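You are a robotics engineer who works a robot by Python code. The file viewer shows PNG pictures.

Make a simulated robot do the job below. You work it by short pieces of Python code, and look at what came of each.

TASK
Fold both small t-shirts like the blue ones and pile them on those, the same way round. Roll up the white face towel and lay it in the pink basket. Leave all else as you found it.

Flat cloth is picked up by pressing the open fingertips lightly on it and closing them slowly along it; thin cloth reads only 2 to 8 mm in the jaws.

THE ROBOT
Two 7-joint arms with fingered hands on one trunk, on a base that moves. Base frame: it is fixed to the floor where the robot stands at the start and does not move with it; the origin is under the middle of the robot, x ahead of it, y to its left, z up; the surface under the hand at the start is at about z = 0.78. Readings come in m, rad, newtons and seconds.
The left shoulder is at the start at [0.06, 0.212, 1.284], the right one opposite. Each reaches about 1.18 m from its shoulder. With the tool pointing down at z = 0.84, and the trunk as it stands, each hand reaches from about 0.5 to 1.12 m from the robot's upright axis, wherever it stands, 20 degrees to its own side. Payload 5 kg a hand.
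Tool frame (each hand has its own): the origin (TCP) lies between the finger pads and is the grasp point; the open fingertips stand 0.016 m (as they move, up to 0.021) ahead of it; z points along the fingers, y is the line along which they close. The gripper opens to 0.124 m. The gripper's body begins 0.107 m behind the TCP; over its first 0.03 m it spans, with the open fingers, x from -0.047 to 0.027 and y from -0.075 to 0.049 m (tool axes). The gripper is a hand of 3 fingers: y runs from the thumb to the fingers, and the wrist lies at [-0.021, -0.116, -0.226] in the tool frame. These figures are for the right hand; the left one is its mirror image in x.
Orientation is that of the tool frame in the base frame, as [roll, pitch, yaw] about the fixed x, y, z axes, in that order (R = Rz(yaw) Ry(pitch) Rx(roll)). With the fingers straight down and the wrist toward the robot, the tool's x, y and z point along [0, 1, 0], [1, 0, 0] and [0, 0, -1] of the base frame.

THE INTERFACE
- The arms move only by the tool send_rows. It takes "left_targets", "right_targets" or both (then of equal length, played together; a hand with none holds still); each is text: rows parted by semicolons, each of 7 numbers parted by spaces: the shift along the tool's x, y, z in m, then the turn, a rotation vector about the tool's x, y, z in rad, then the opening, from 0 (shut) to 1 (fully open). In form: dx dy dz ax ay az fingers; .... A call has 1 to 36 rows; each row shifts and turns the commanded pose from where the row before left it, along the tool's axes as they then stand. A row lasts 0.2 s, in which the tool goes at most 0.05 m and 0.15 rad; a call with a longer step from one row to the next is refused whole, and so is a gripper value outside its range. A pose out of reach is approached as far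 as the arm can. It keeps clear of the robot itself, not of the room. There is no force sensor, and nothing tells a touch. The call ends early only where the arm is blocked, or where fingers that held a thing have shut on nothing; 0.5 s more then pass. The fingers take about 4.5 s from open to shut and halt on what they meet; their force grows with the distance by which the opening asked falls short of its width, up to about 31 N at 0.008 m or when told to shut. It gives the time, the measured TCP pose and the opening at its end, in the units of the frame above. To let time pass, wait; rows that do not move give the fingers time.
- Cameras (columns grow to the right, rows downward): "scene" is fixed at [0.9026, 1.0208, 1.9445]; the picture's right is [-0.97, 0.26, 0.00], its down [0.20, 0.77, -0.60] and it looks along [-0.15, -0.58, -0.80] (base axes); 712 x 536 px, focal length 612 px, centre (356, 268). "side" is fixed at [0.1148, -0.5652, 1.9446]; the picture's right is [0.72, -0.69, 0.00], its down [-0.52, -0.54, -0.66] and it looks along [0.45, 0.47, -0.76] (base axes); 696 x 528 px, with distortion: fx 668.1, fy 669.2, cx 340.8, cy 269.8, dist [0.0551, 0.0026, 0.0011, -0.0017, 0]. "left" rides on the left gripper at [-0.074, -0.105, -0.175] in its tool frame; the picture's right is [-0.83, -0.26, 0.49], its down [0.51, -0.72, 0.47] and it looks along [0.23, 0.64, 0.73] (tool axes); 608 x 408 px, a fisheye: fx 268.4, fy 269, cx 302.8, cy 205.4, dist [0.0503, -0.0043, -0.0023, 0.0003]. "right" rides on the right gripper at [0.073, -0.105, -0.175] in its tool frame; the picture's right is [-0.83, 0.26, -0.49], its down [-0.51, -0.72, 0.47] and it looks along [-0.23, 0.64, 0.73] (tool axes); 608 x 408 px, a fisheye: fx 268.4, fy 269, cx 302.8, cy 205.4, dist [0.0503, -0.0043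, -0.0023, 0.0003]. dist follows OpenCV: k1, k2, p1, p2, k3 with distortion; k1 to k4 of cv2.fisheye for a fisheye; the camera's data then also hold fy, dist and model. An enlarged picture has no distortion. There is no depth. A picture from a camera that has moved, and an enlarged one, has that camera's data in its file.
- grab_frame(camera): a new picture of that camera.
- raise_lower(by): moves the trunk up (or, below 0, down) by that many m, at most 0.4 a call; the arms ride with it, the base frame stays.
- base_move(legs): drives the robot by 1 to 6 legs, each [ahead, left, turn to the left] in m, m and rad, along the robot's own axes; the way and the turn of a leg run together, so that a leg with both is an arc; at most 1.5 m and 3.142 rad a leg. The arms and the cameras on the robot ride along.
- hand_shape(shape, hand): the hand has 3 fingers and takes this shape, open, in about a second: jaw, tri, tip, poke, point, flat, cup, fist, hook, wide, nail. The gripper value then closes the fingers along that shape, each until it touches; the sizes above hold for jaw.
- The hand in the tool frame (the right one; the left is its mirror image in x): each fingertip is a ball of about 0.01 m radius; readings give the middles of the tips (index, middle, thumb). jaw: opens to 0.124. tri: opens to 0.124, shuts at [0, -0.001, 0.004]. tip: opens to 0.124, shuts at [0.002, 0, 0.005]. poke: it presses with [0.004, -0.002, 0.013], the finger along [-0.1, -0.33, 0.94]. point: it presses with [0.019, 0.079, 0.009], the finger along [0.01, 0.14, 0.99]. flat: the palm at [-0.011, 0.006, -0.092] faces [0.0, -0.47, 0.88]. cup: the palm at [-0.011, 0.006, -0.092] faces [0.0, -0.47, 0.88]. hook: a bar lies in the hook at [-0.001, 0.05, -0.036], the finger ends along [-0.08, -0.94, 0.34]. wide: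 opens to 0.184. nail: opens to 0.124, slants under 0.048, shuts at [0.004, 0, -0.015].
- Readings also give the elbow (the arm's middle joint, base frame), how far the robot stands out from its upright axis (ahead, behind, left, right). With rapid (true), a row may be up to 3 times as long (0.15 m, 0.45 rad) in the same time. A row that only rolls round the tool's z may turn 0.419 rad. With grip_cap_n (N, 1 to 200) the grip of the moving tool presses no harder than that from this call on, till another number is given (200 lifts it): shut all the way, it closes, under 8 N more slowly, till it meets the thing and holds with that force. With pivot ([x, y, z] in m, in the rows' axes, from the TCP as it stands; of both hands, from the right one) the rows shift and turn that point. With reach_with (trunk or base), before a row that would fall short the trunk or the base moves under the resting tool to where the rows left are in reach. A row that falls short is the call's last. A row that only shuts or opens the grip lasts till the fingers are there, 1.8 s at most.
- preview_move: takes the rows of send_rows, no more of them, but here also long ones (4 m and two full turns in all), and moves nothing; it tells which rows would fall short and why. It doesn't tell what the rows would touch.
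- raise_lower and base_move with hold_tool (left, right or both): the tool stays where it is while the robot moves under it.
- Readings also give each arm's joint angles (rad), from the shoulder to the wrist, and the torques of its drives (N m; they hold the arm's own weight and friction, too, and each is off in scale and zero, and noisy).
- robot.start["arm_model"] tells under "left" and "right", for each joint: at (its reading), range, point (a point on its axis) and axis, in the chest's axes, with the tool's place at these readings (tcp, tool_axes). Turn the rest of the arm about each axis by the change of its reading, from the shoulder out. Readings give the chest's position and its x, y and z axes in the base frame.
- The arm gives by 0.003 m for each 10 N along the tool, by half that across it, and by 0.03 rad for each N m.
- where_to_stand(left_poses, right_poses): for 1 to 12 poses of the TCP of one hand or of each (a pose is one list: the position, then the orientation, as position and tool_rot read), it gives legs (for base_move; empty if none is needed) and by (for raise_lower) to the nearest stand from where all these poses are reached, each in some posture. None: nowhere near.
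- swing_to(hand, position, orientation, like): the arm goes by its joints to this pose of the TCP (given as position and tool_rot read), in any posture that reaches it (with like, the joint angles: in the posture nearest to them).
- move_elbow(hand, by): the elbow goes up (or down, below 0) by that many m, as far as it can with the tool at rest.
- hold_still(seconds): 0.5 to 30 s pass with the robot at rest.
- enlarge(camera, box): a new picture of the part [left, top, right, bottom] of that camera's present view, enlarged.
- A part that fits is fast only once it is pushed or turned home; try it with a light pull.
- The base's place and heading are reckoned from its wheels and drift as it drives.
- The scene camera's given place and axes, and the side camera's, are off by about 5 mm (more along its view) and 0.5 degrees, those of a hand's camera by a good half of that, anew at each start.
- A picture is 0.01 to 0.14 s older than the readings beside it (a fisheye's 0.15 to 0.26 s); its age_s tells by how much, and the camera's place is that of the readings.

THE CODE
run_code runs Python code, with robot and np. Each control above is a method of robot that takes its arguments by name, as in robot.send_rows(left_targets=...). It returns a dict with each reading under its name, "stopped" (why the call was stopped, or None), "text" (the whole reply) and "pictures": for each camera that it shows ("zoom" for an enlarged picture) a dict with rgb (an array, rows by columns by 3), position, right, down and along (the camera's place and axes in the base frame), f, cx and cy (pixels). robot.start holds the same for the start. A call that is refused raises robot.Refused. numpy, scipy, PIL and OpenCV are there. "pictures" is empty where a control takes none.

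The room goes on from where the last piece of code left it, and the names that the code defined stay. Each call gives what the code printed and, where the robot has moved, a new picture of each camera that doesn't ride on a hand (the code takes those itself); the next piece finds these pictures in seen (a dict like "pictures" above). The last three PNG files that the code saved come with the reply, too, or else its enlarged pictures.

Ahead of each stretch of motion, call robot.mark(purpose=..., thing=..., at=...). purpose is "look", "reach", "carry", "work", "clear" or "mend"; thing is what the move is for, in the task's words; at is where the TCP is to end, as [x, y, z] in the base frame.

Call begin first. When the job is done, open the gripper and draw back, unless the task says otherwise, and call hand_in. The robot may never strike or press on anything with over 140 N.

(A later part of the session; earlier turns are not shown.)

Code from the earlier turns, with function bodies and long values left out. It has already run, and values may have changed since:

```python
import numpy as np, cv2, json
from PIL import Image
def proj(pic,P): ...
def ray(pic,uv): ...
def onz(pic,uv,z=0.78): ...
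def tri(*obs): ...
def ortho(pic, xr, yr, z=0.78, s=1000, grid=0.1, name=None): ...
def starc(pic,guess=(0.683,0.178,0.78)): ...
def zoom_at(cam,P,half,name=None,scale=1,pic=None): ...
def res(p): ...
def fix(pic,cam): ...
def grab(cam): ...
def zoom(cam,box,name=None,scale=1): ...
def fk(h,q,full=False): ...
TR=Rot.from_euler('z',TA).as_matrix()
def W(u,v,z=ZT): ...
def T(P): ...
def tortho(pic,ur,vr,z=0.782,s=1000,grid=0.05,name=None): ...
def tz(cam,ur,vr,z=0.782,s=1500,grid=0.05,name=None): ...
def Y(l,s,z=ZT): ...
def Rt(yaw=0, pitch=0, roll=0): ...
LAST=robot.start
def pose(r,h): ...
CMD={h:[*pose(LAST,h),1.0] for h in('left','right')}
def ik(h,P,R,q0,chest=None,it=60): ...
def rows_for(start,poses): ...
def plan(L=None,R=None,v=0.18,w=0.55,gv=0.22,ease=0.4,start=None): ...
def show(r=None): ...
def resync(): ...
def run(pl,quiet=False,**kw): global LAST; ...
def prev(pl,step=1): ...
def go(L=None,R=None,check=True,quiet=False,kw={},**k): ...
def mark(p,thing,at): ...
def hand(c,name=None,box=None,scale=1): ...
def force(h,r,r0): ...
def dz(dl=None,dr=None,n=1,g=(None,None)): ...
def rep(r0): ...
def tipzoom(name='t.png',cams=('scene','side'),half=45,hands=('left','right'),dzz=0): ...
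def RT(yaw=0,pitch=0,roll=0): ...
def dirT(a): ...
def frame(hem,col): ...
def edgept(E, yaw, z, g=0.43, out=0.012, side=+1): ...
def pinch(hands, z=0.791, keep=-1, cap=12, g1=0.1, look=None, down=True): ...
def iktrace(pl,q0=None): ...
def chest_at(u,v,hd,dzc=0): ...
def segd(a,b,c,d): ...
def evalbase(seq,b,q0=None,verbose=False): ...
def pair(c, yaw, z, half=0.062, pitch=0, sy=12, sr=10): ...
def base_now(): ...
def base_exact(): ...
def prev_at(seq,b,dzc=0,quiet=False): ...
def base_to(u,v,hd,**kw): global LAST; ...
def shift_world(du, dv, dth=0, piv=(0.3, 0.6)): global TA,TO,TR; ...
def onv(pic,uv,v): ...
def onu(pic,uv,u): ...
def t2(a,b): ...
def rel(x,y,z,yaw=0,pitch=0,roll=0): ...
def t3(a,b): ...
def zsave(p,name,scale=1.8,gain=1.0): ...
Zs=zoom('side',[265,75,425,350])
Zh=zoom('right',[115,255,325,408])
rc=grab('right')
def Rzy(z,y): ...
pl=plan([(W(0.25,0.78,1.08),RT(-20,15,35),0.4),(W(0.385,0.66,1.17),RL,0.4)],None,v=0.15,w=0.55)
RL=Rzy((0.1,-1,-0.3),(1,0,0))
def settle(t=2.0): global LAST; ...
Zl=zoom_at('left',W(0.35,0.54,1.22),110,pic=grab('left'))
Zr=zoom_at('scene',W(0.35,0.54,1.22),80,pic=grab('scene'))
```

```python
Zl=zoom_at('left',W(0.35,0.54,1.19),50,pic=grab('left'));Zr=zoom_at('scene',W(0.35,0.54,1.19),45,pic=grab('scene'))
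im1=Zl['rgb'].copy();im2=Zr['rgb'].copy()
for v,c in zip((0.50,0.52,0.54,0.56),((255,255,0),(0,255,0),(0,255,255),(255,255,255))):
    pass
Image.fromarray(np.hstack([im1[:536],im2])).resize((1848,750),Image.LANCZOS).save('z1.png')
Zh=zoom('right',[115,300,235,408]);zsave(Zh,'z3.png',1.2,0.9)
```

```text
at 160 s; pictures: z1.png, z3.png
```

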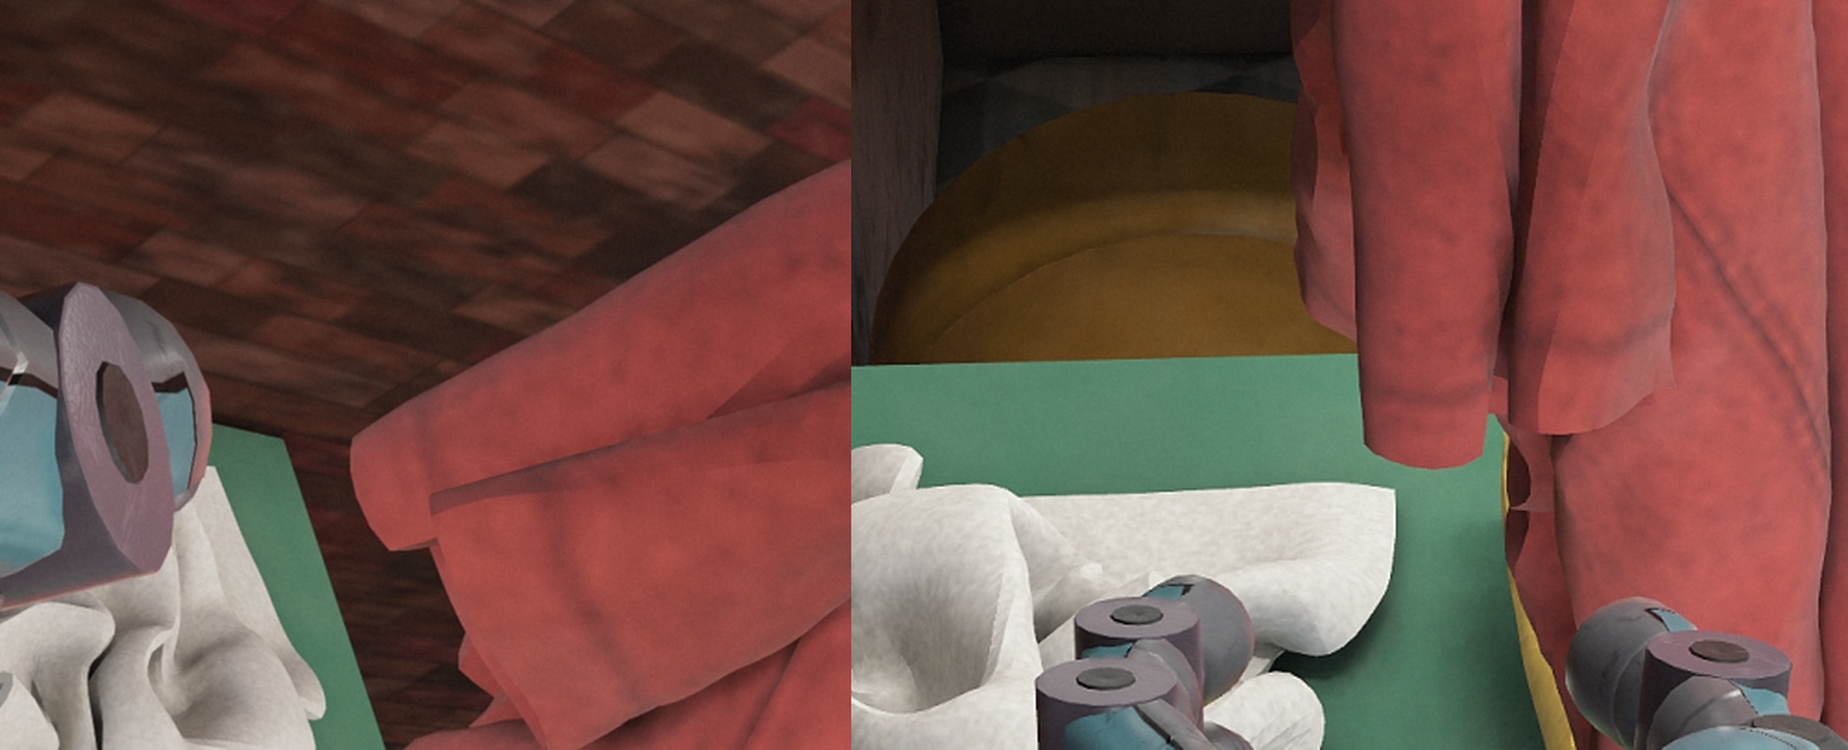

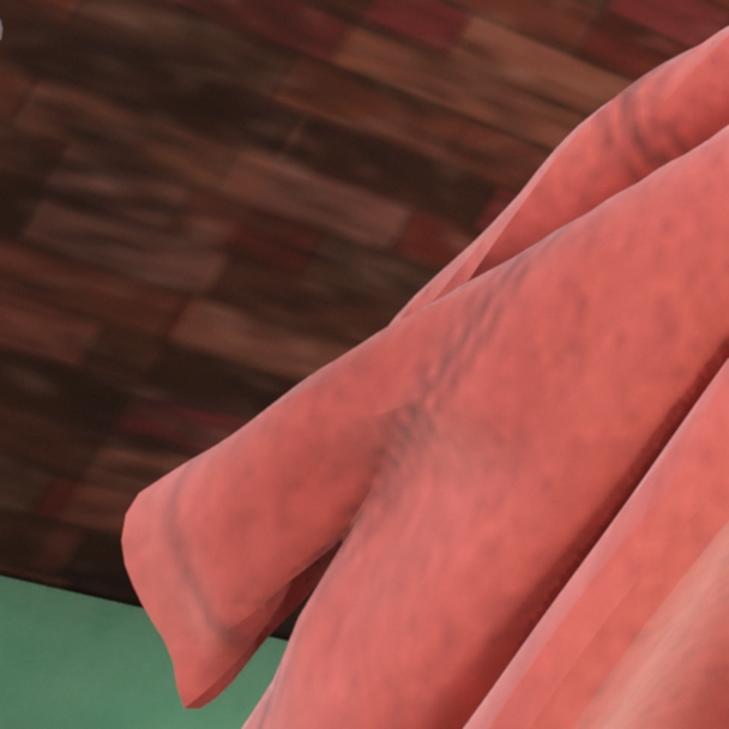

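```python
for obs in [((353,440),(1380,452),None),((358,490),(1440,467),None),((392,548),(1483,455),None),((432,497),(1535,432),(125,520)),((548,748),(1672,385),(190,707))]:
    o=[(Zl,np.array(obs[0])/1.4),(Zr,(np.array(obs[1])-[851,0])/1.4)]+([(Zh,np.array(obs[2])/1.2)] if obs[2] else [])
    P,e=tri(*o);print(T(P).round(3),np.round(e,4))
P=pose(LAST,'left');tips=P[0]+np.array(LAST['left_fingertips'])@P[1].T
print([(proj(Zr,t)*1.4+[851,0]).round() for t in tips])
```

```text
[0.345 0.55  1.185] [0.0015 0.0015]
[0.335 0.559 1.188] [0.0016 0.0016]
[0.327 0.555 1.188] [0.0017 0.0017]
[0.319 0.563 1.198] [0.0082 0.0017 0.0067]
[0.296 0.534 1.185] [0.0059 0.0029 0.0033]
[array([1144.,  619.]), array([1157.,  768.]), array([1586.,  646.])]
at 160 s; pictures: none, as the robot has not moved
```

```python
RL=Rzy((-0.82,-0.57,-0.3),(0.57,-0.82,0));G=W(0.338,0.541,1.213)
pl=plan([(G-RL[:,2]*0.075,RL,0.35),(G-RL[:,2]*0.03,)],None,v=[0.12,0.07],w=0.55);ok=prev(pl);iktrace(pl)
if ok:
    run(pl)
    Zl=zoom_at('left',G,70,pic=grab('left'));Zr=zoom_at('scene',G,50,pic=grab('scene'))
    Image.fromarray(np.hstack([Zl['rgb'][:536],Zr['rgb']])).resize((1848,750),Image.LANCZOS).save('z1.png')
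```

```text
15 rows; left hand would fall short: row 11 (row 11: the arm is stretched; short by 0.004 m and 0.052 rad; another posture of the arm reaches the last pose; with reach_with the robot looks for a place from which the rows are in reach)
left [ 1.83  0.27 -1.15  0.61  2.52 -1.65 -0.09] maxerr 0.0105 elbow [0.49 0.43 1.23] wrist [0.9  0.26 1.27]
at 160 s; pictures: scene, side
```

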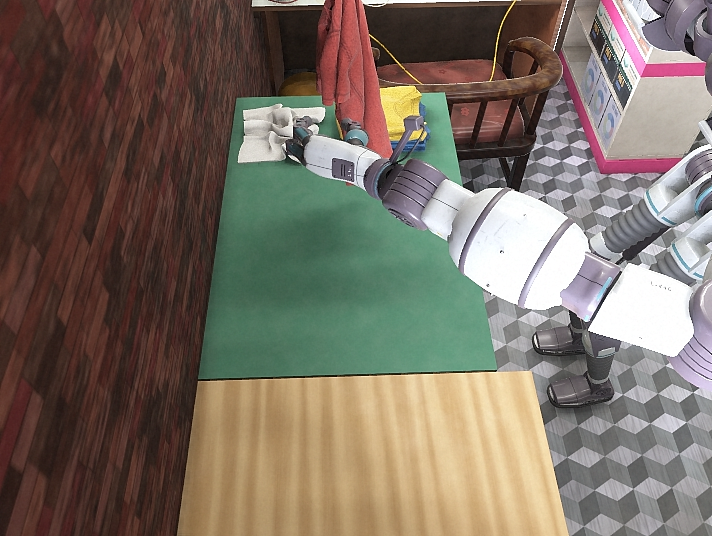

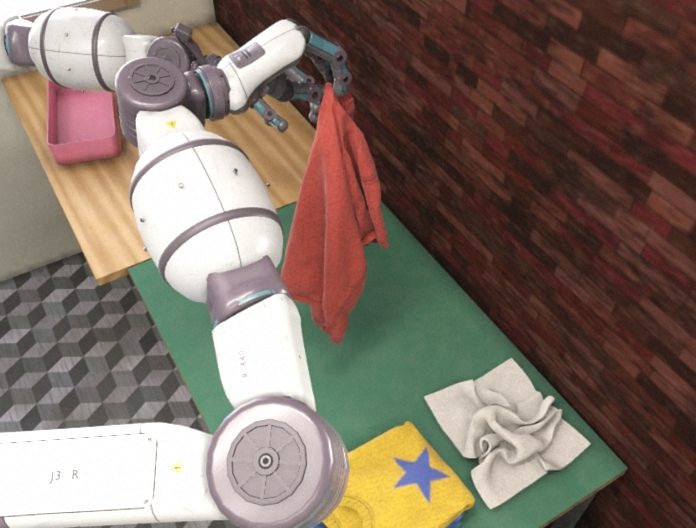

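```python
RL=Rzy((-0.77,-0.64,-0.3),(0.64,-0.77,0));G=W(0.338,0.541,1.213)
pl=plan([(W(0.358,0.60,1.228),RL,0.35),(G-RL[:,2]*0.026,)],None,v=[0.12,0.07],w=0.55);ok=prev(pl);iktrace(pl)
if ok:
    run(pl)
    Zl=zoom_at('left',G,70,pic=grab('left'));Zr=zoom_at('scene',G,50,pic=grab('scene'))
    Image.fromarray(np.hstack([Zl['rgb'][:536],Zr['rgb']])).resize((1848,750),Image.LANCZOS).save('z1.png')
```

```text
14 rows; every row is in reach
left [ 1.8   0.37 -1.15  0.8   2.53 -1.49 -0.02] maxerr 0.0001 elbow [0.48 0.48 1.22] wrist [0.87 0.28 1.26]
left T [0.3573 0.5575 1.2203] err [ 0.3  0.5 -0.2] rot 0.006 w 0.0437 tipz [1.2275 1.2033 1.219 ] q [1.75, 0.35, -1.03, 0.8, 2.41, -1.52, 0.02]
right T [0.3024 0.4795 1.4095] err [-0.3  0.2  0.1] rot 0.002 w 0.0 tipz [1.4119 1.4119 1.3994] q [2.13, 0.7, -1.3, 2.1, 0.39, -1.57, 1.32]
t 163.5 stopped None
at 164 s; pictures: scene, side, z1.png
```

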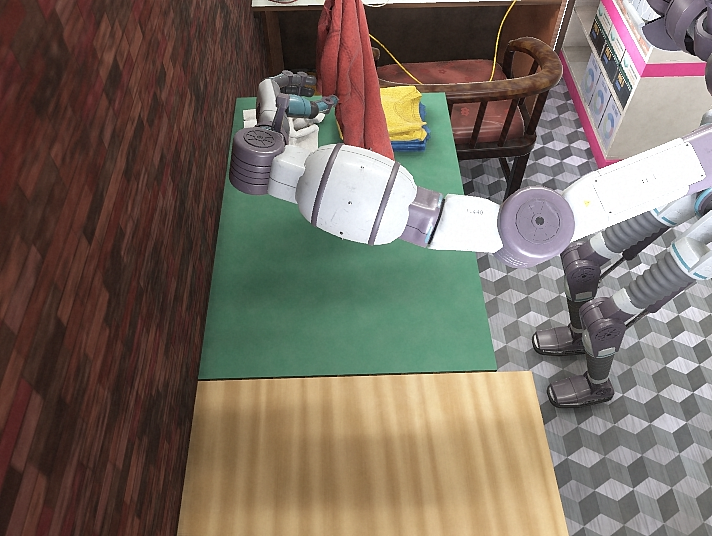

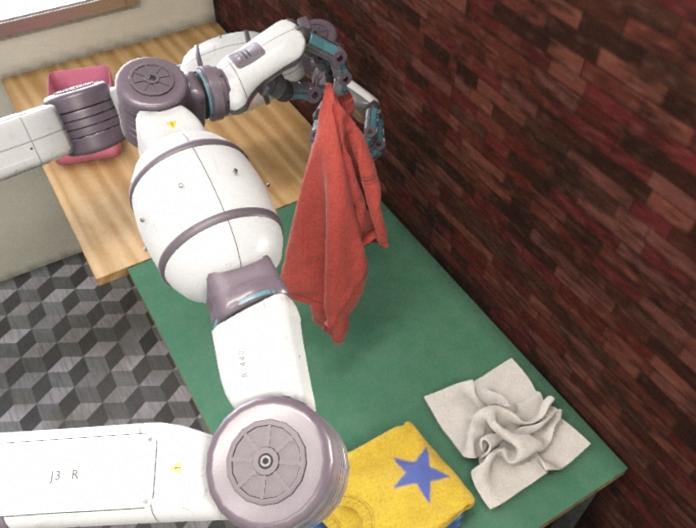

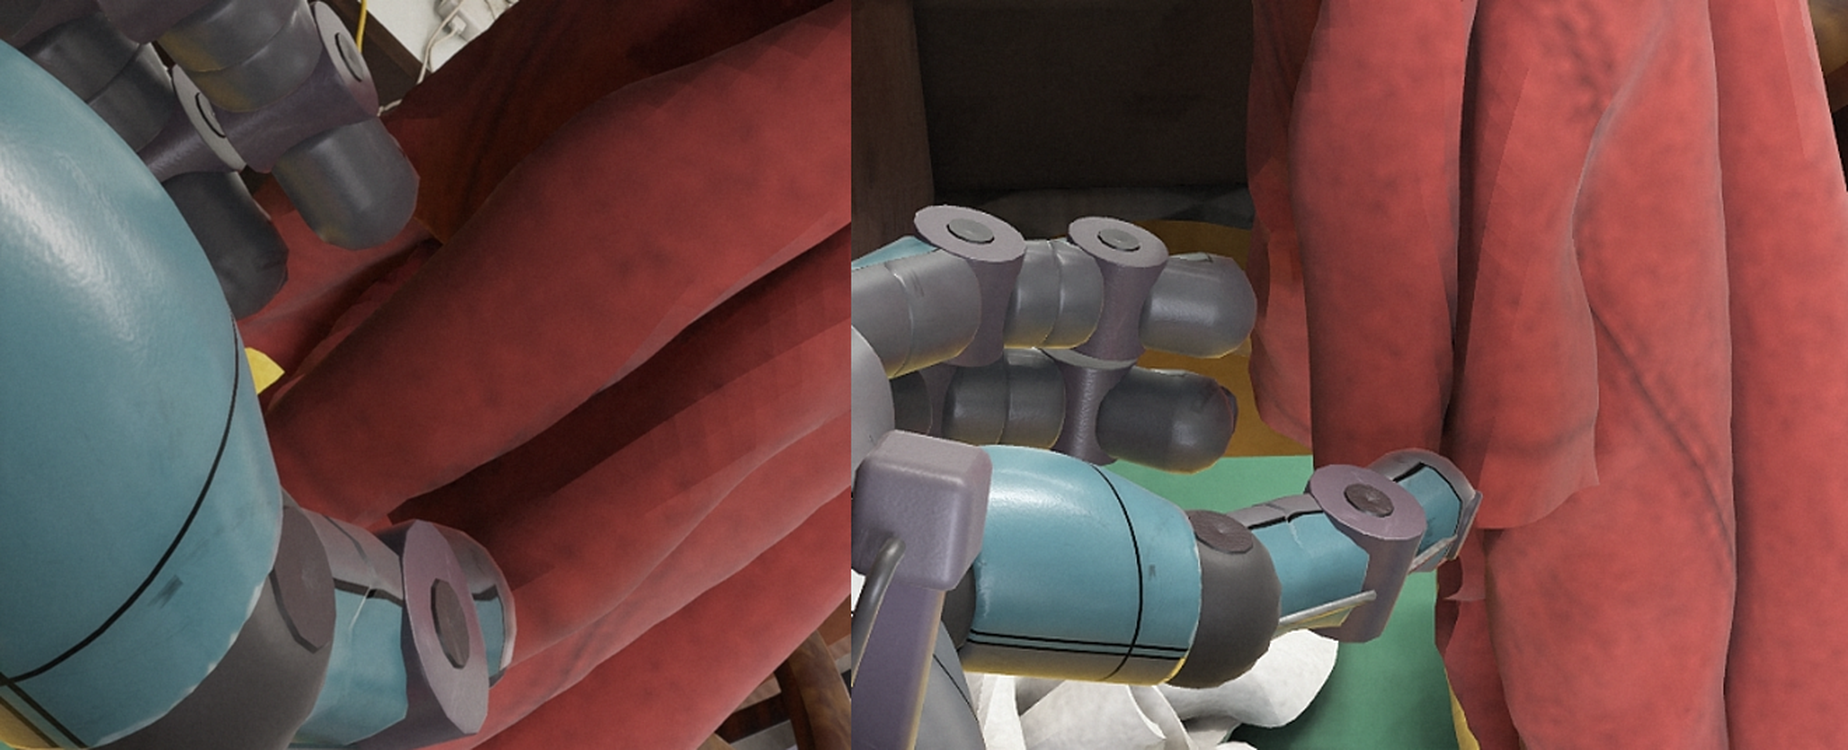

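```python
mark('work','red t-shirt',G)
G2=G+RL[:,2]*(-0.004)+RL[:,1]*0.008
go([(G2,)],None,v=0.05,check=False,quiet=True)
Zl=zoom_at('left',G,70,pic=grab('left'));Zr=zoom_at('scene',G,50,pic=grab('scene'));a=np.hstack([Zl['rgb'][:536],Zr['rgb']])
Image.fromarray(a).resize((1848,750),Image.LANCZOS).save('z1.png')
```

```text
at 165 s; pictures: scene, side, z1.png
```

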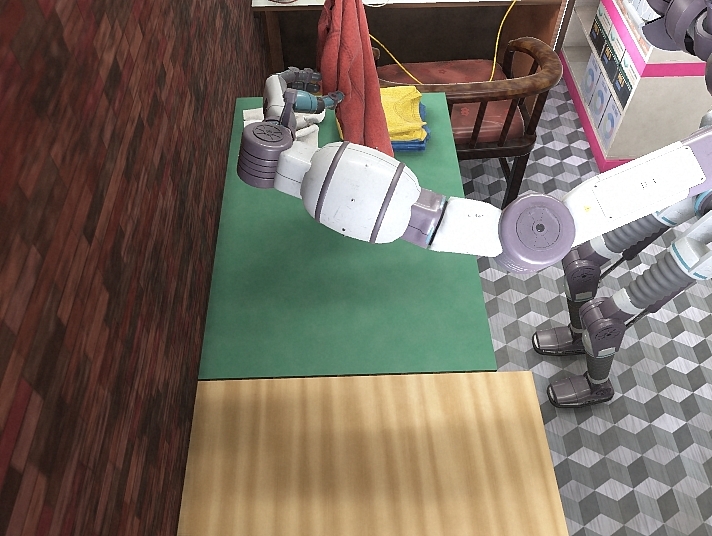

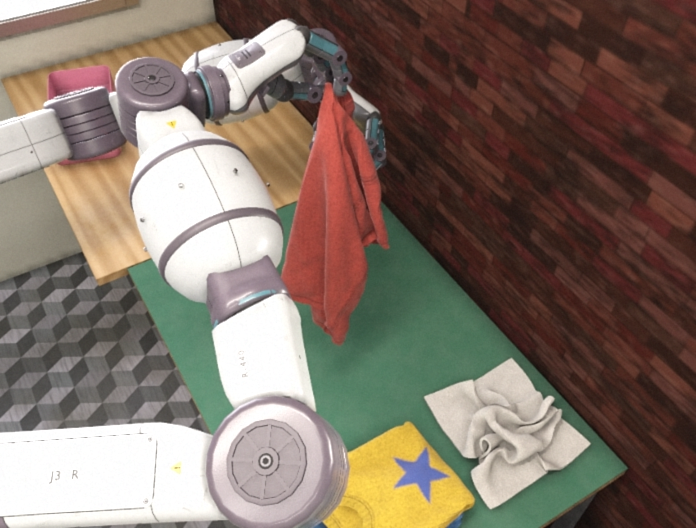

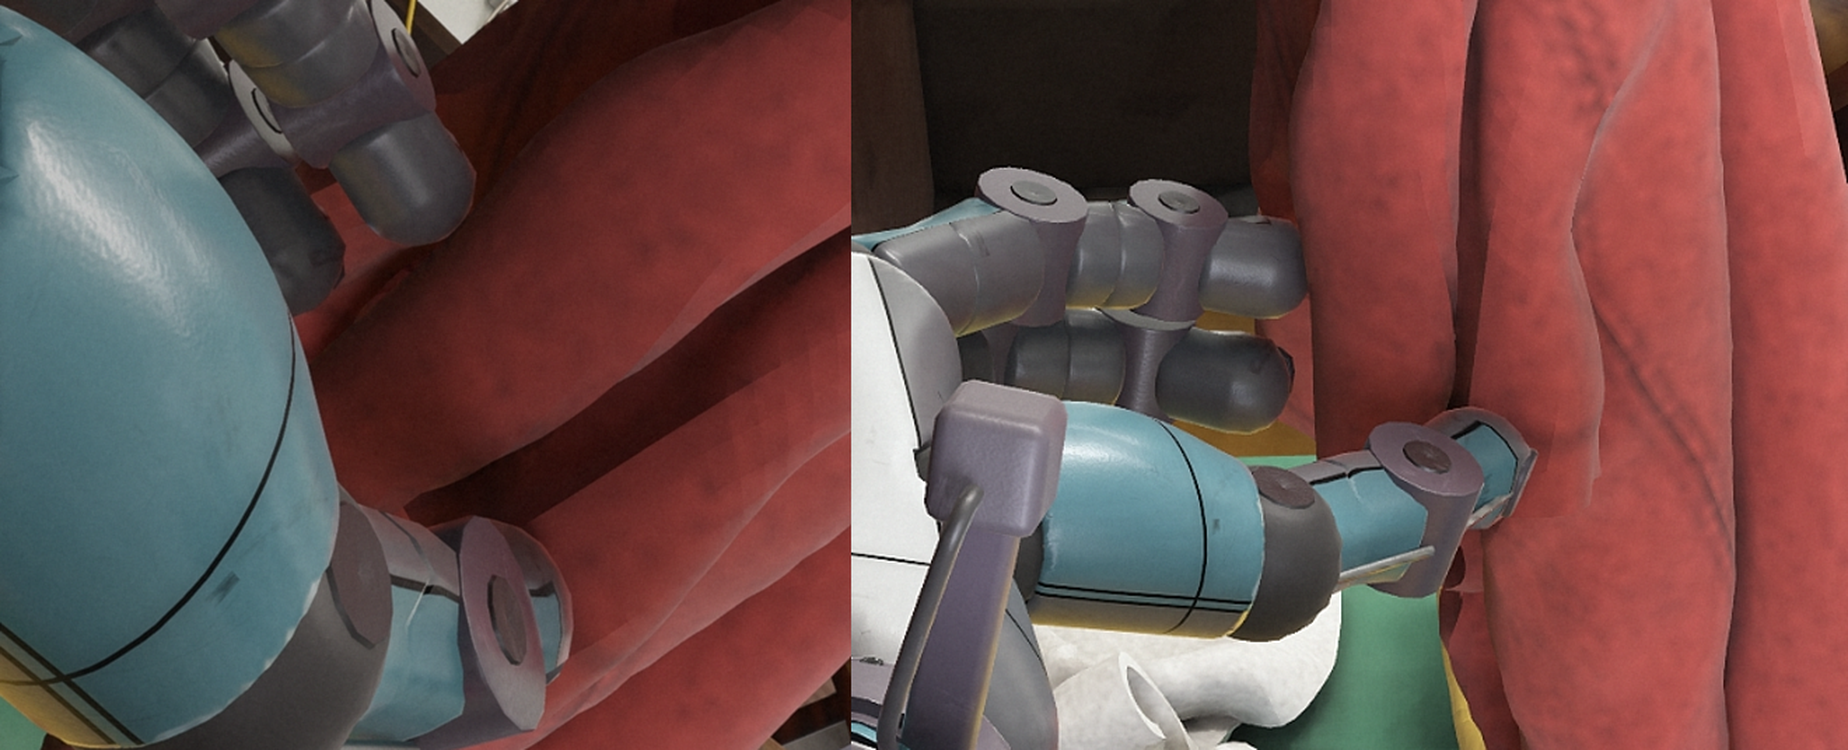

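```python
go([(G2+RL[:,2]*0.006-RL[:,1]*0.002,None,0.1)],None,gv=0.18,ease=0.01,check=False,quiet=True,kw=dict(grip_cap_n=12))
run({'left':[(CMD['left'][0],CMD['left'][1],0.0)]},grip_cap_n=12)
Zl=zoom_at('left',G,70,pic=grab('left'));Zr=zoom_at('scene',G,50,pic=grab('scene'));a=np.hstack([Zl['rgb'][:536],Zr['rgb']])
Image.fromarray(a).resize((1848,750),Image.LANCZOS).save('z1.png');print(LAST['left_fingertips'])
```

```text
left T [0.3401 0.5359 1.2126] err [-0.1  0.8  0.2] rot 0.006 w 0.01 tipz [1.2198 1.1961 1.2124] q [1.71, 0.37, -1.02, 0.92, 2.4, -1.45, 0.06]
right T [0.3024 0.4794 1.4096] err [-0.3  0.1  0.2] rot 0.002 w 0.0 tipz [1.412  1.412  1.3995] q [2.13, 0.7, -1.3, 2.1, 0.39, -1.57, 1.32]
t 168.2 stopped None
[[-0.0082, 0.0097, 0.0023], [0.0162, 0.0113, 0.0034], [-0.0001, -0.0093, 0.0012]]
at 168 s; pictures: scene, side, z1.png
```

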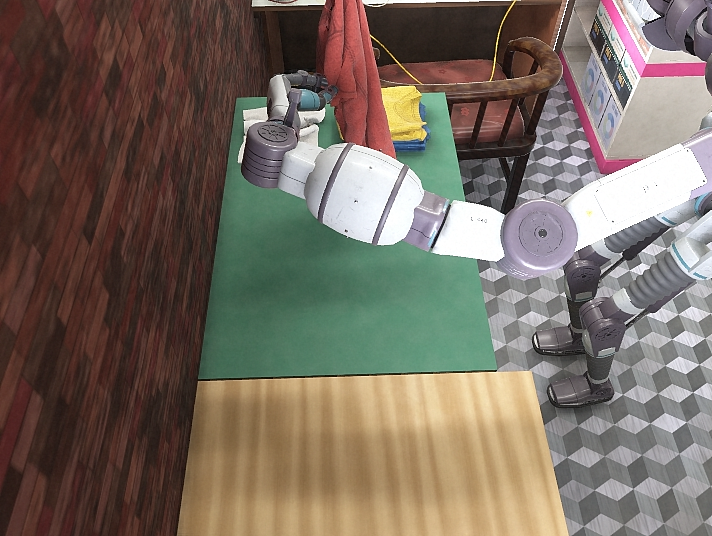

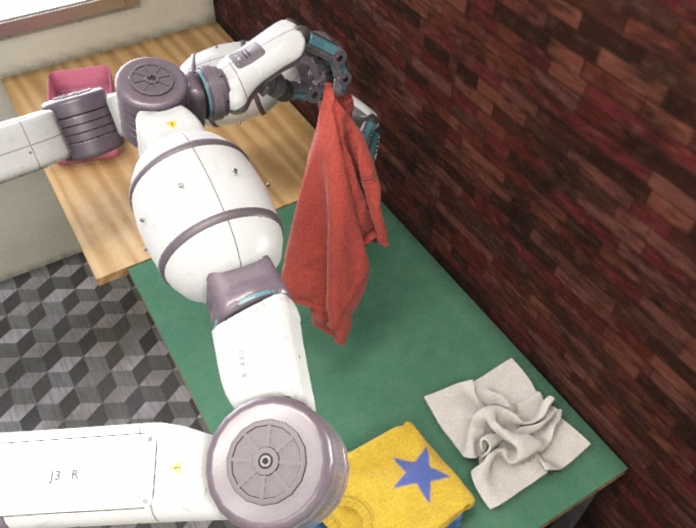

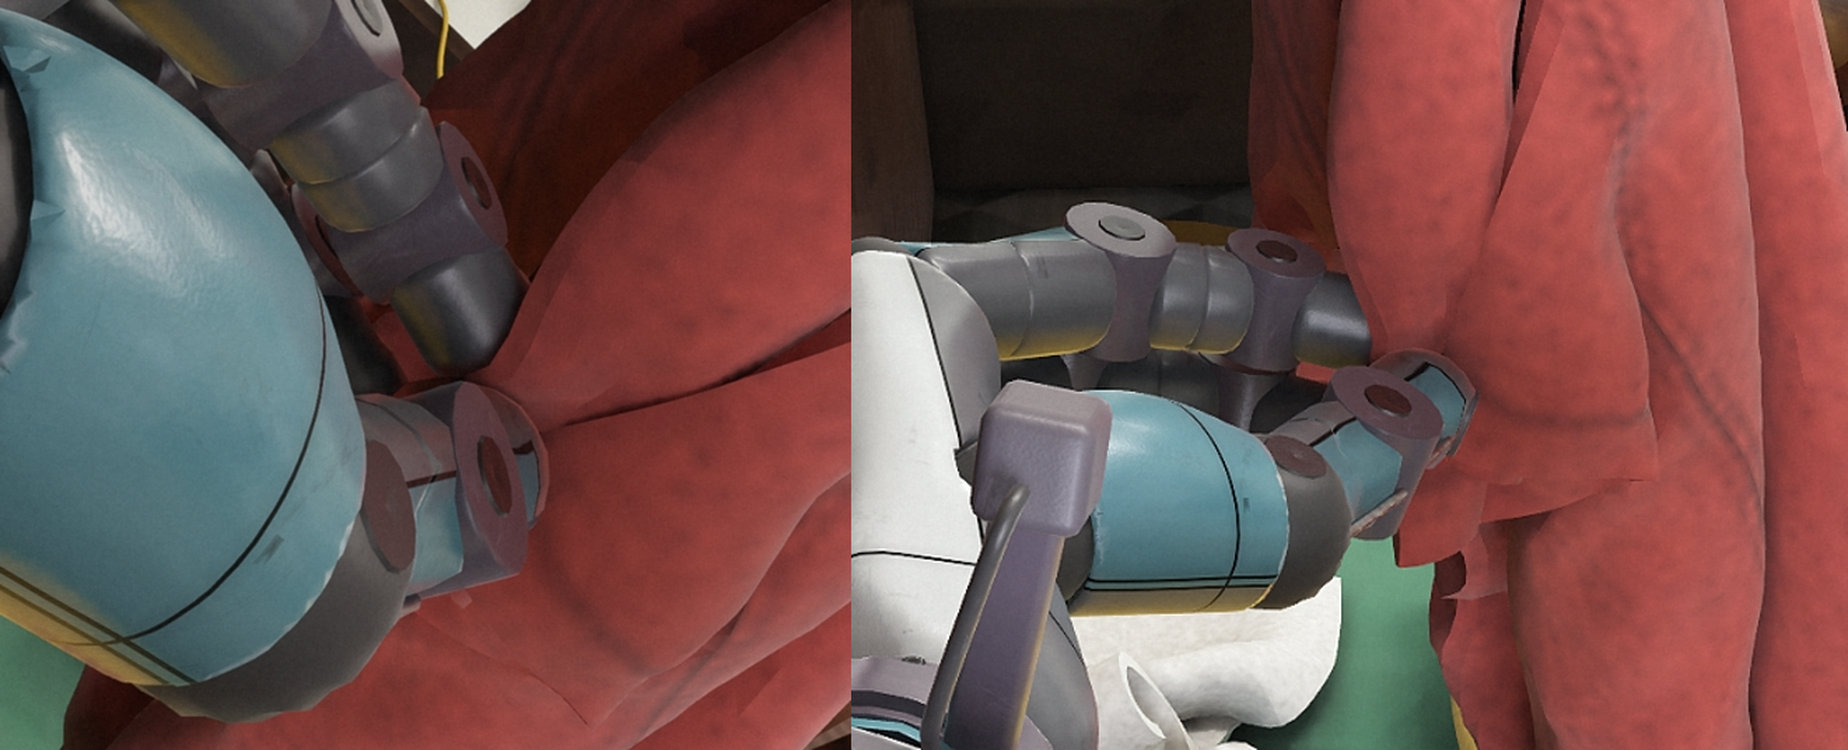

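```python
mark('carry','red t-shirt',W(0.36,0.73,1.40))
L=[(W(0.36,0.62,1.27),Rzy((-0.45,-0.8,-0.4),(0.75,-0.6,0.3))),(W(0.365,0.70,1.35),Rzy((0.0,-0.85,-0.55),(0.7,-0.4,0.55))),(W(0.36,0.73,1.40),RT(-45,40,15))]
R=[(W(0.305,0.49,1.40),),(W(0.31,0.52,1.38),),(W(0.315,0.545,1.355),)]
pl=plan(L,R,v=0.1,w=0.45);ok=prev(pl);iktrace(pl)
print(max(np.linalg.norm(a[0]-b[0]) for a,b in zip(pl['left'],pl['right'])))
if ok:
    run(pl)
    P=pose(LAST,'left')[0]
    zsave(zoom_at('left',P-[0,0,0.03],130,pic=grab('left')),'z1.png',1.6);zsave(zoom_at('side',P-[0,0,0.15],130,pic=grab('side')),'z2.png',1.6);hand('right','r.png')
```

```text
19 rows; every row is in reach
left [ 1.8   0.82 -0.84  1.45  2.01 -0.94 -0.34] maxerr 0.0002 elbow [0.41 0.69 1.25] wrist [0.72 0.47 1.49]
right [ 2.07  0.58 -1.38  2.06  0.28 -1.61  1.39] maxerr 0.0000 elbow [ 0.3  -0.3   1.33] wrist [0.44 0.12 1.42]
0.20709968879697144
left T [0.3592 0.7298 1.4006] err [-0.8 -0.   0.6] rot 0.008 w 0.0024 tipz [1.4051 1.4005 1.3939] q [1.79, 0.82, -0.83, 1.46, 2.0, -0.93, -0.34]
right T [0.315  0.5447 1.3553] err [-0.1 -0.3  0.3] rot 0.003 w 0.0 tipz [1.3577 1.3577 1.3452] q [2.06, 0.57, -1.37, 2.06, 0.27, -1.61, 1.39]
t 172.7 stopped None
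at 174 s; pictures: scene, side, z1.png, z2.png, r.png
```

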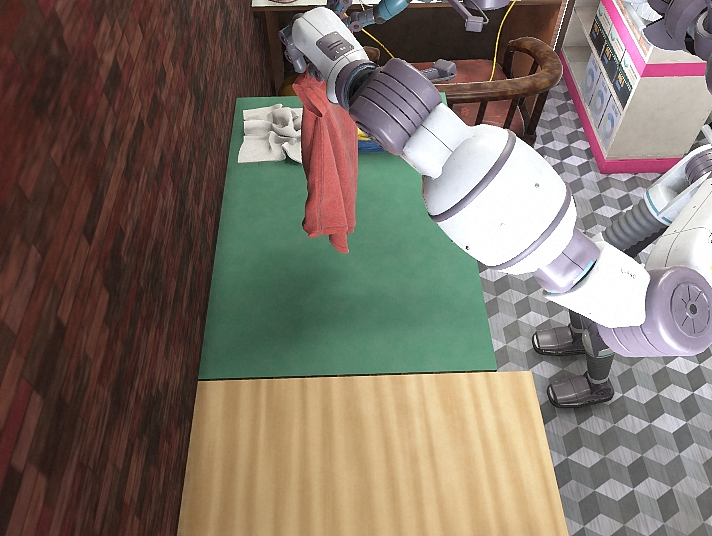

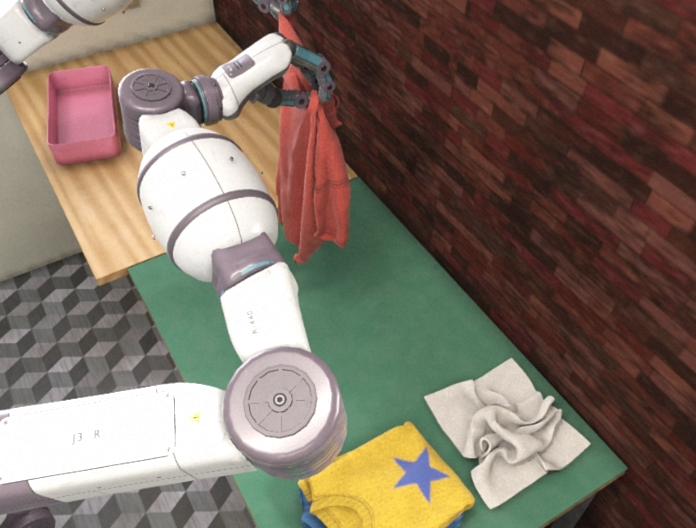

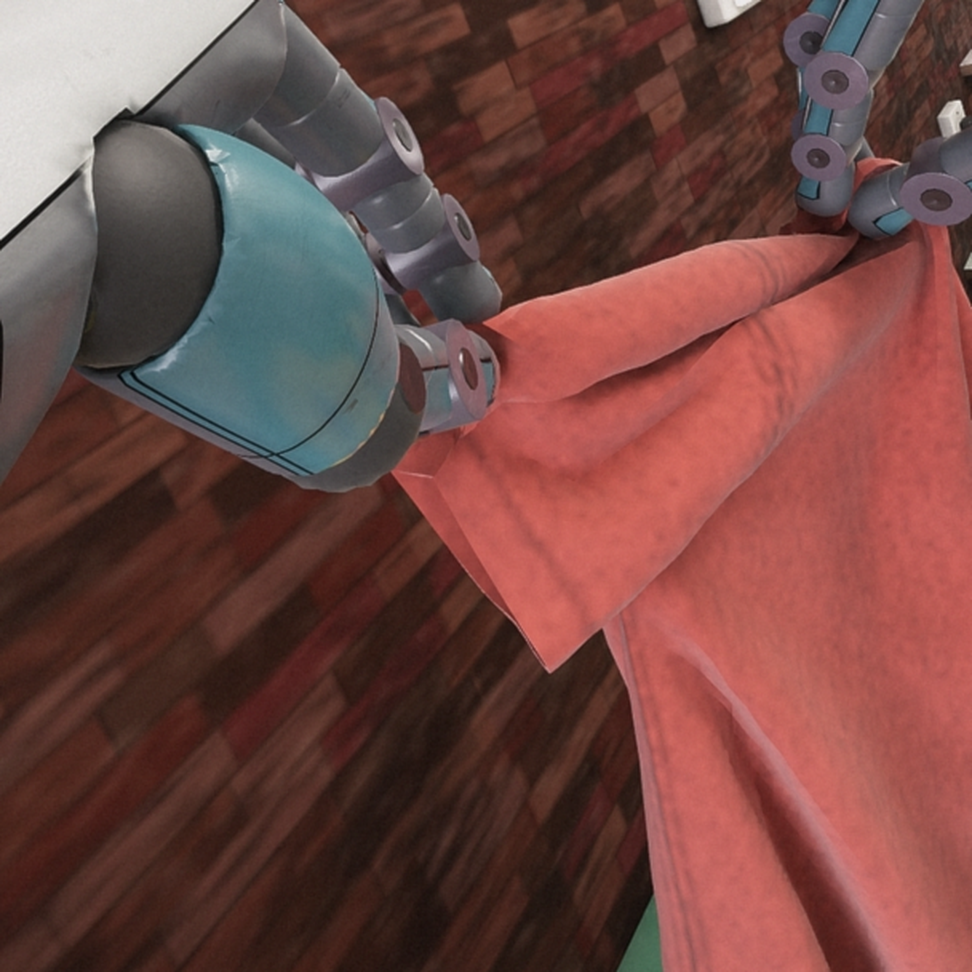

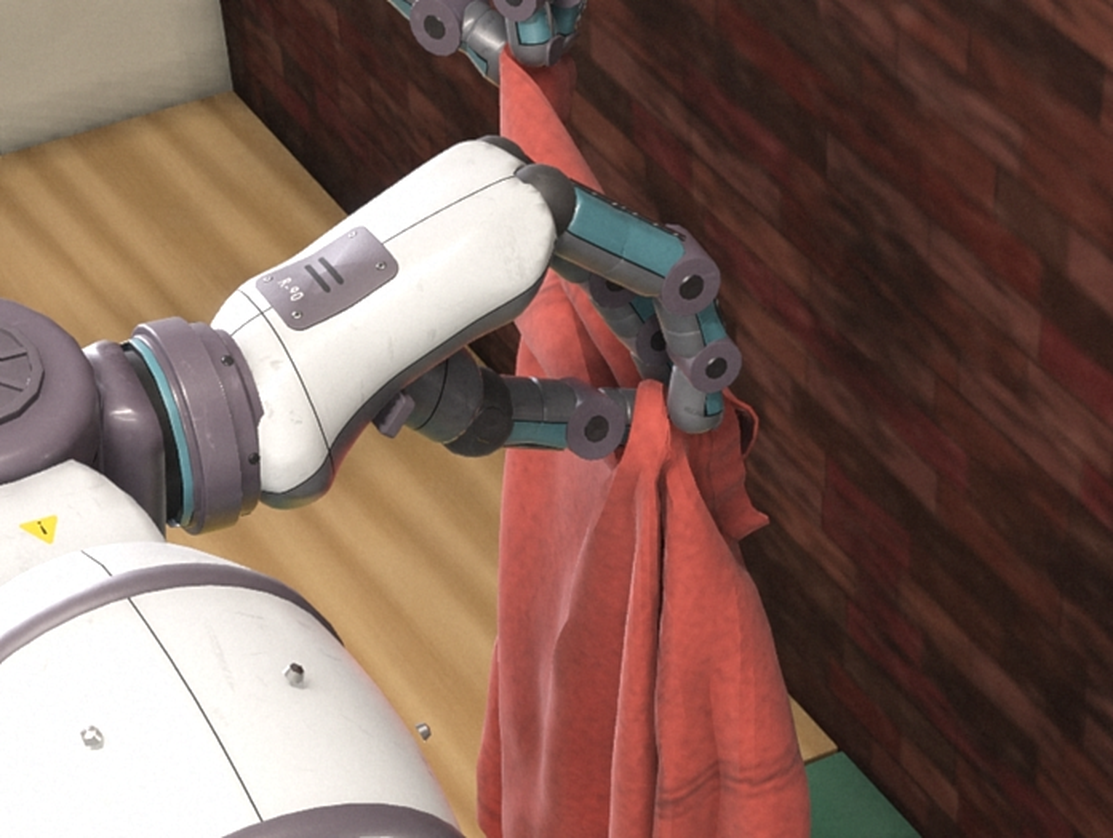

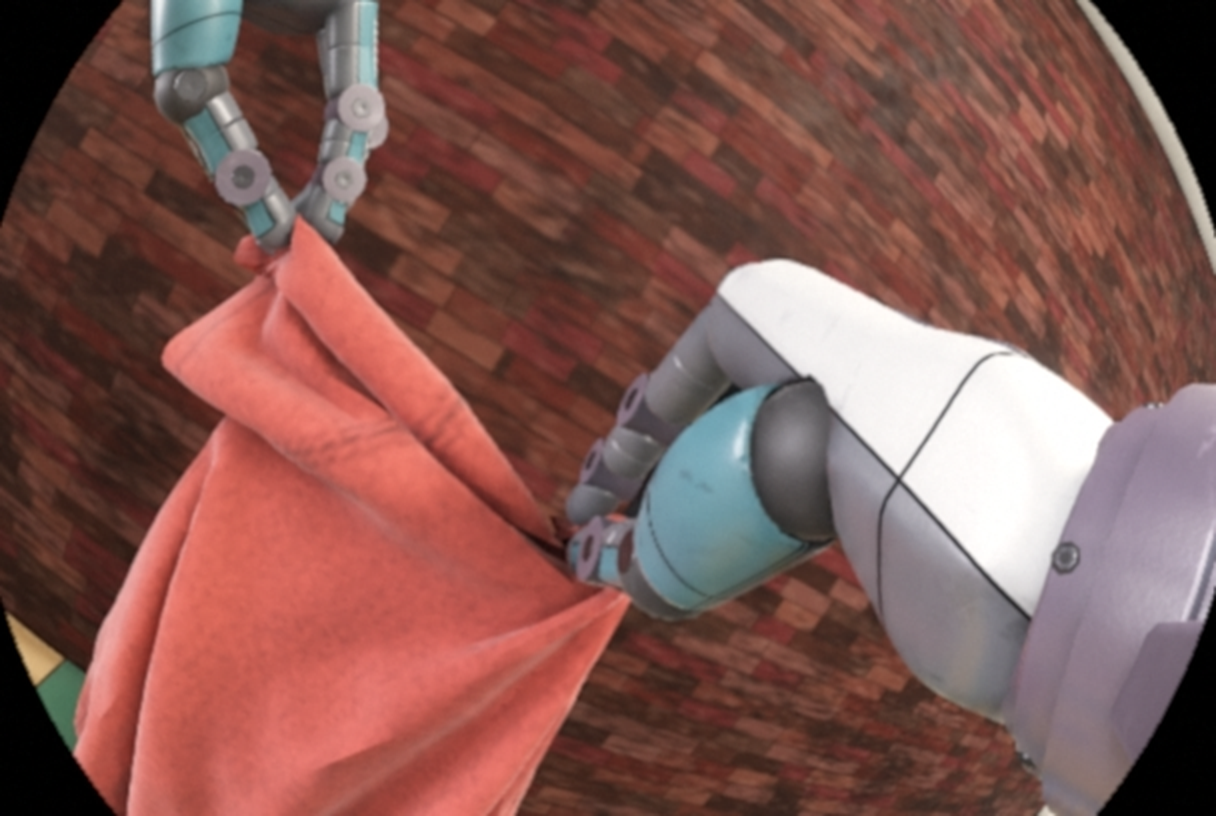

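```python
P=pose(LAST,'left')[0]
a=zoom_at('right',P,45,pic=grab('right'))['rgb'];b=zoom_at('left',P,55,pic=grab('left'))['rgb'];c=zoom_at('scene',P,50,pic=grab('scene'))['rgb']
Image.fromarray(np.hstack([a[:536],b[:536],c])).save('z1.png');print(LAST['left_fingertips'])
```

```text
[[-0.0086, 0.01, 0.005], [0.0153, 0.0076, 0.0027], [-0.0005, -0.0085, 0.0018]]
at 175 s; pictures: z1.png
```

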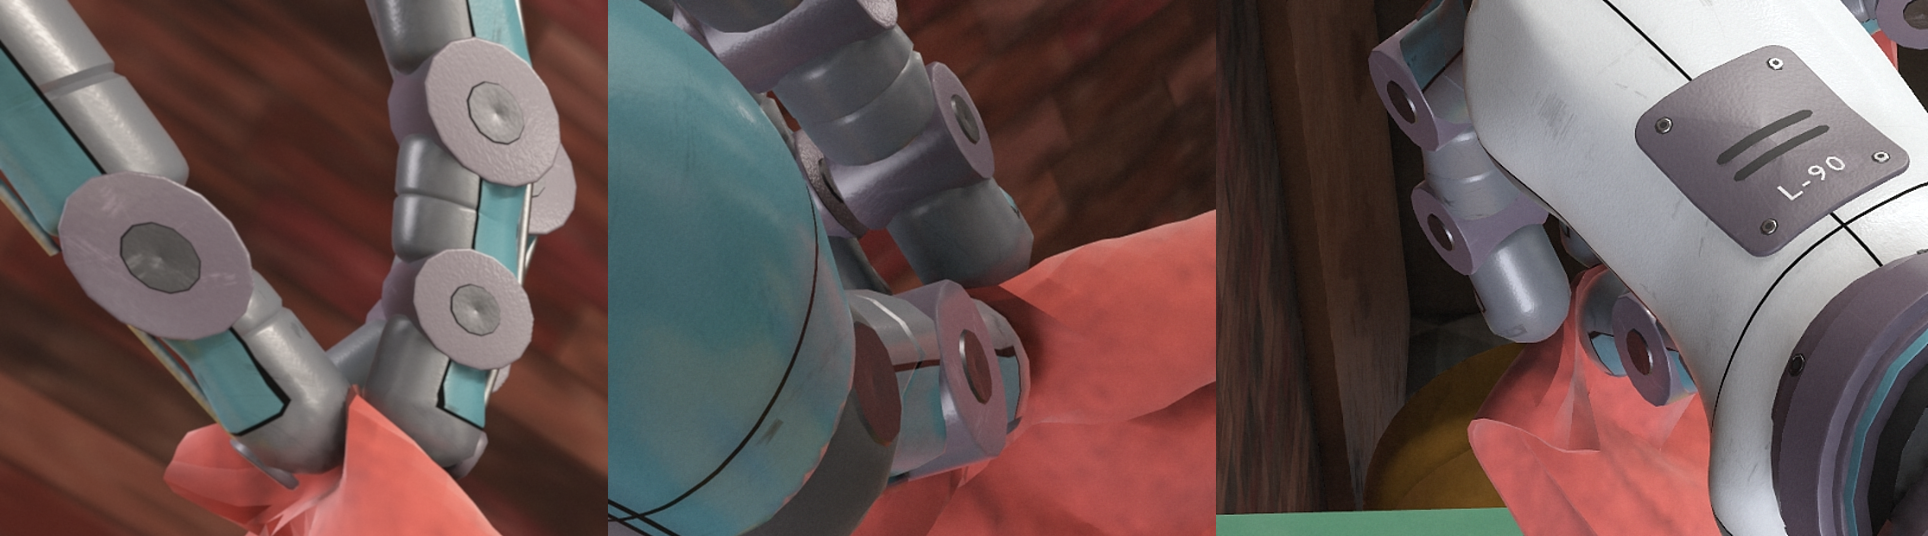

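```python
mark('carry','red t-shirt',W(0.33,0.65,1.225))
go(None,[(W(0.32,0.59,1.28),RT(-2,42)),(W(0.33,0.65,1.225),RT(10,40))],v=0.08)
P=pose(LAST,'left')[0]
b=zoom_at('left',P,55,pic=grab('left'))['rgb'];c=zoom_at('scene',P,50,pic=grab('scene'))['rgb']
Image.fromarray(np.hstack([b[:536],c])).save('z1.png');print(LAST['left_fingertips']);hand('right','r.png');
```

```text
13 rows; every row is in reach
left T [0.3597 0.7302 1.3992] err [-0.2  0.3 -0.8] rot 0.007 w 0.0024 tipz [1.4037 1.3991 1.3925] q [1.8, 0.83, -0.85, 1.46, 2.02, -0.92, -0.35]
right T [0.3299 0.6499 1.2254] err [-0.1 -0.1  0.4] rot 0.007 w 0.0 tipz [1.2265 1.2269 1.216 ] q [1.93, 0.46, -1.45, 1.95, 0.26, -1.4, 1.41]
t 178.5 stopped None
[[-0.0086, 0.01, 0.005], [0.0153, 0.0076, 0.0027], [-0.0005, -0.0085, 0.0018]]
at 179 s; pictures: scene, side, z1.png, r.png
```

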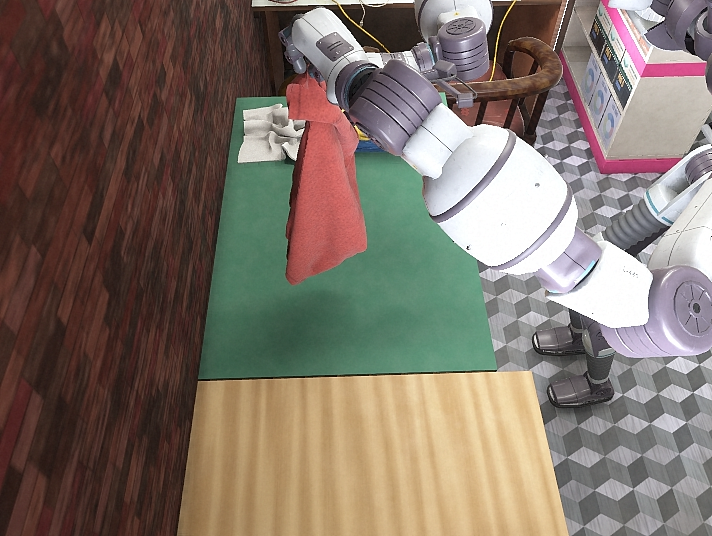

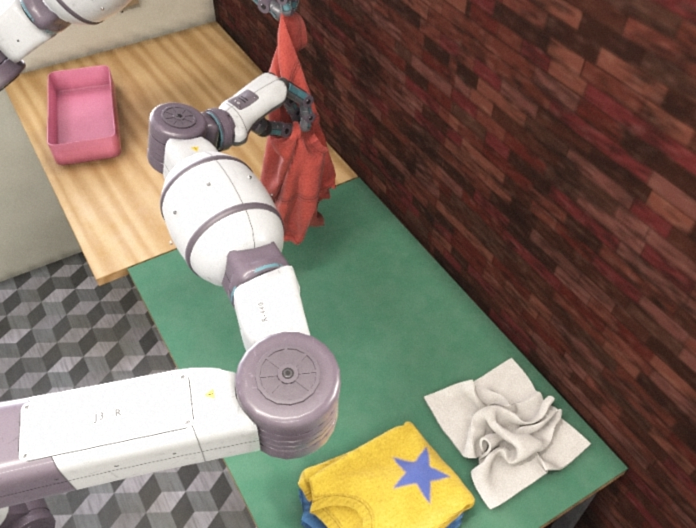

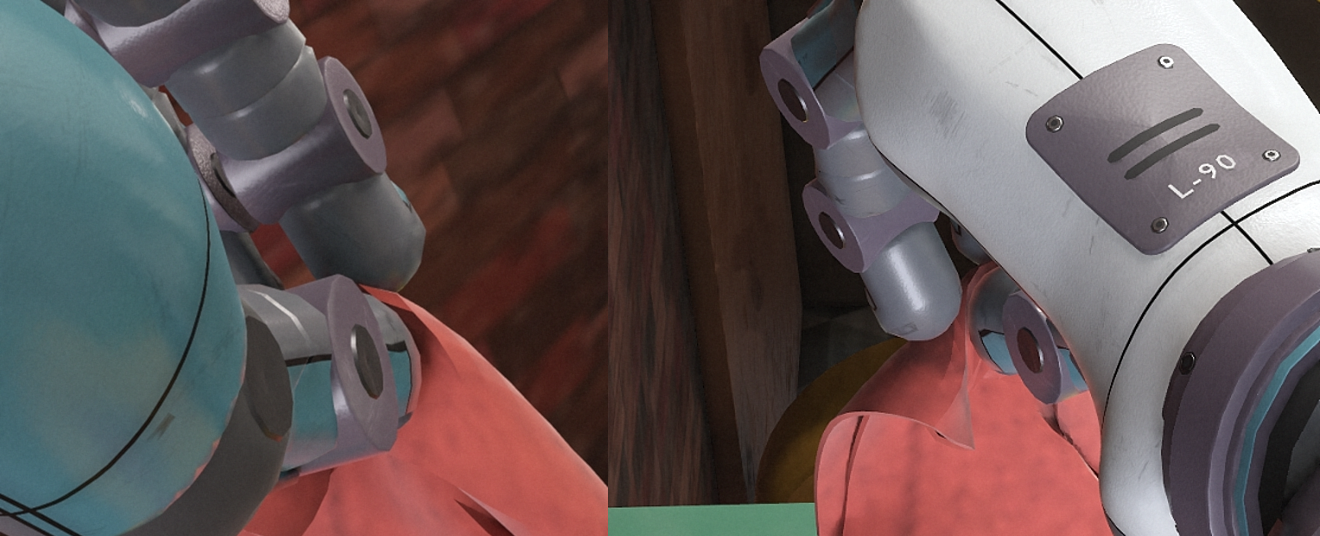

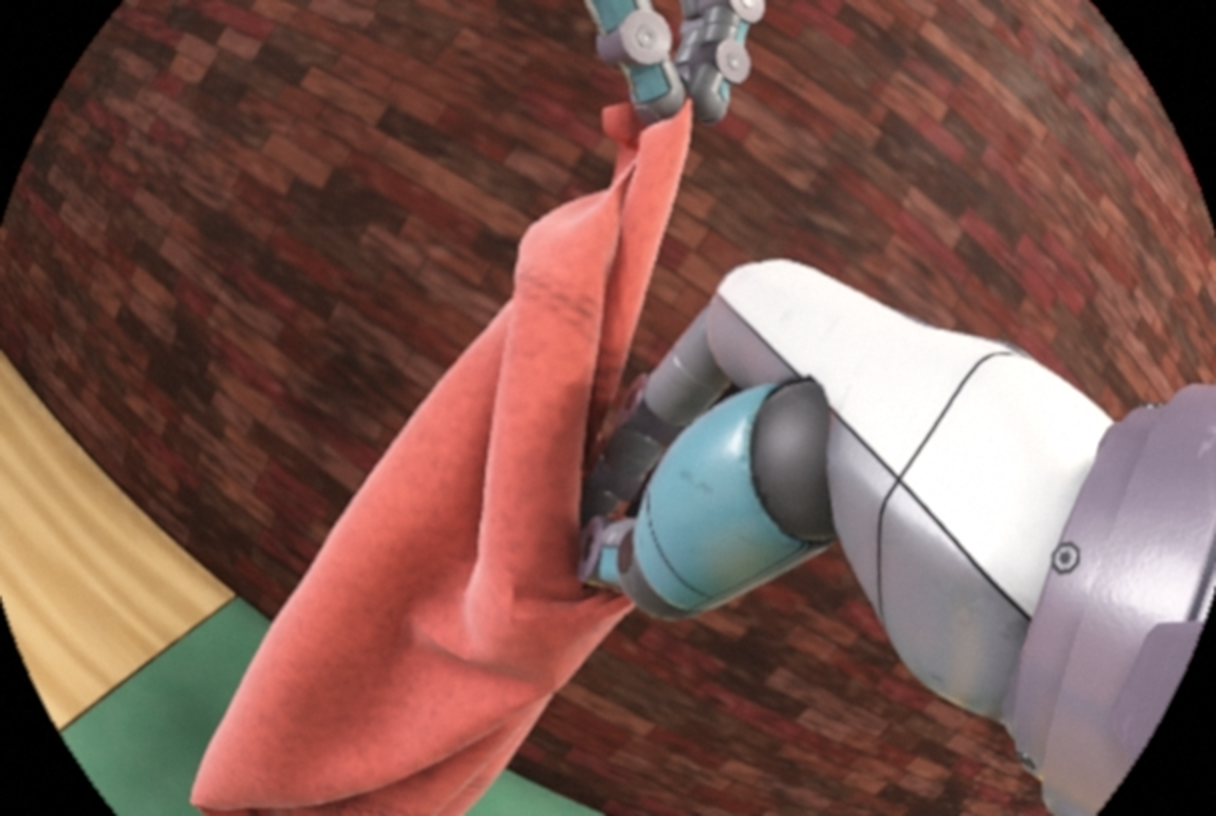

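```python
mark('clear','red t-shirt',W(0.22,0.48,1.10))
P,R,_=CMD['right']
run({'right':[(P,R,0.15),(P-R[:,2]*0.003,R,0.3)]},quiet=True)
go(None,[(W(0.285,0.61,1.225),RT(12,40),0.4),(W(0.22,0.48,1.12),RT(45,45),0.4)],v=[0.08,0.14])
P=pose(LAST,'left')[0]
zsave(zoom_at('scene',P-[0,0,0.3],150,pic=grab('scene')),'z1.png',1.8,1.1);zsave(zoom_at('side',P-[0,0,0.3],150,pic=grab('side')),'z2.png',1.8,1.1);hand('right','r.png');
```

```text
13 rows; every row is in reach
left T [0.3601 0.7309 1.3995] err [ 0.3  0.9 -0.5] rot 0.007 w 0.0024 tipz [1.404  1.3994 1.3928] q [1.8, 0.83, -0.85, 1.45, 2.02, -0.92, -0.35]
right T [0.2196 0.48   1.1197] err [-0.4  0.1 -0.3] rot 0.005 w 0.0483 tipz [1.1398 1.1397 1.0918] q [1.68, 1.12, -1.46, 2.22, 0.09, -0.38, 1.32]
t 183.7 stopped None
at 184 s; pictures: scene, side, z1.png, z2.png, r.png
```

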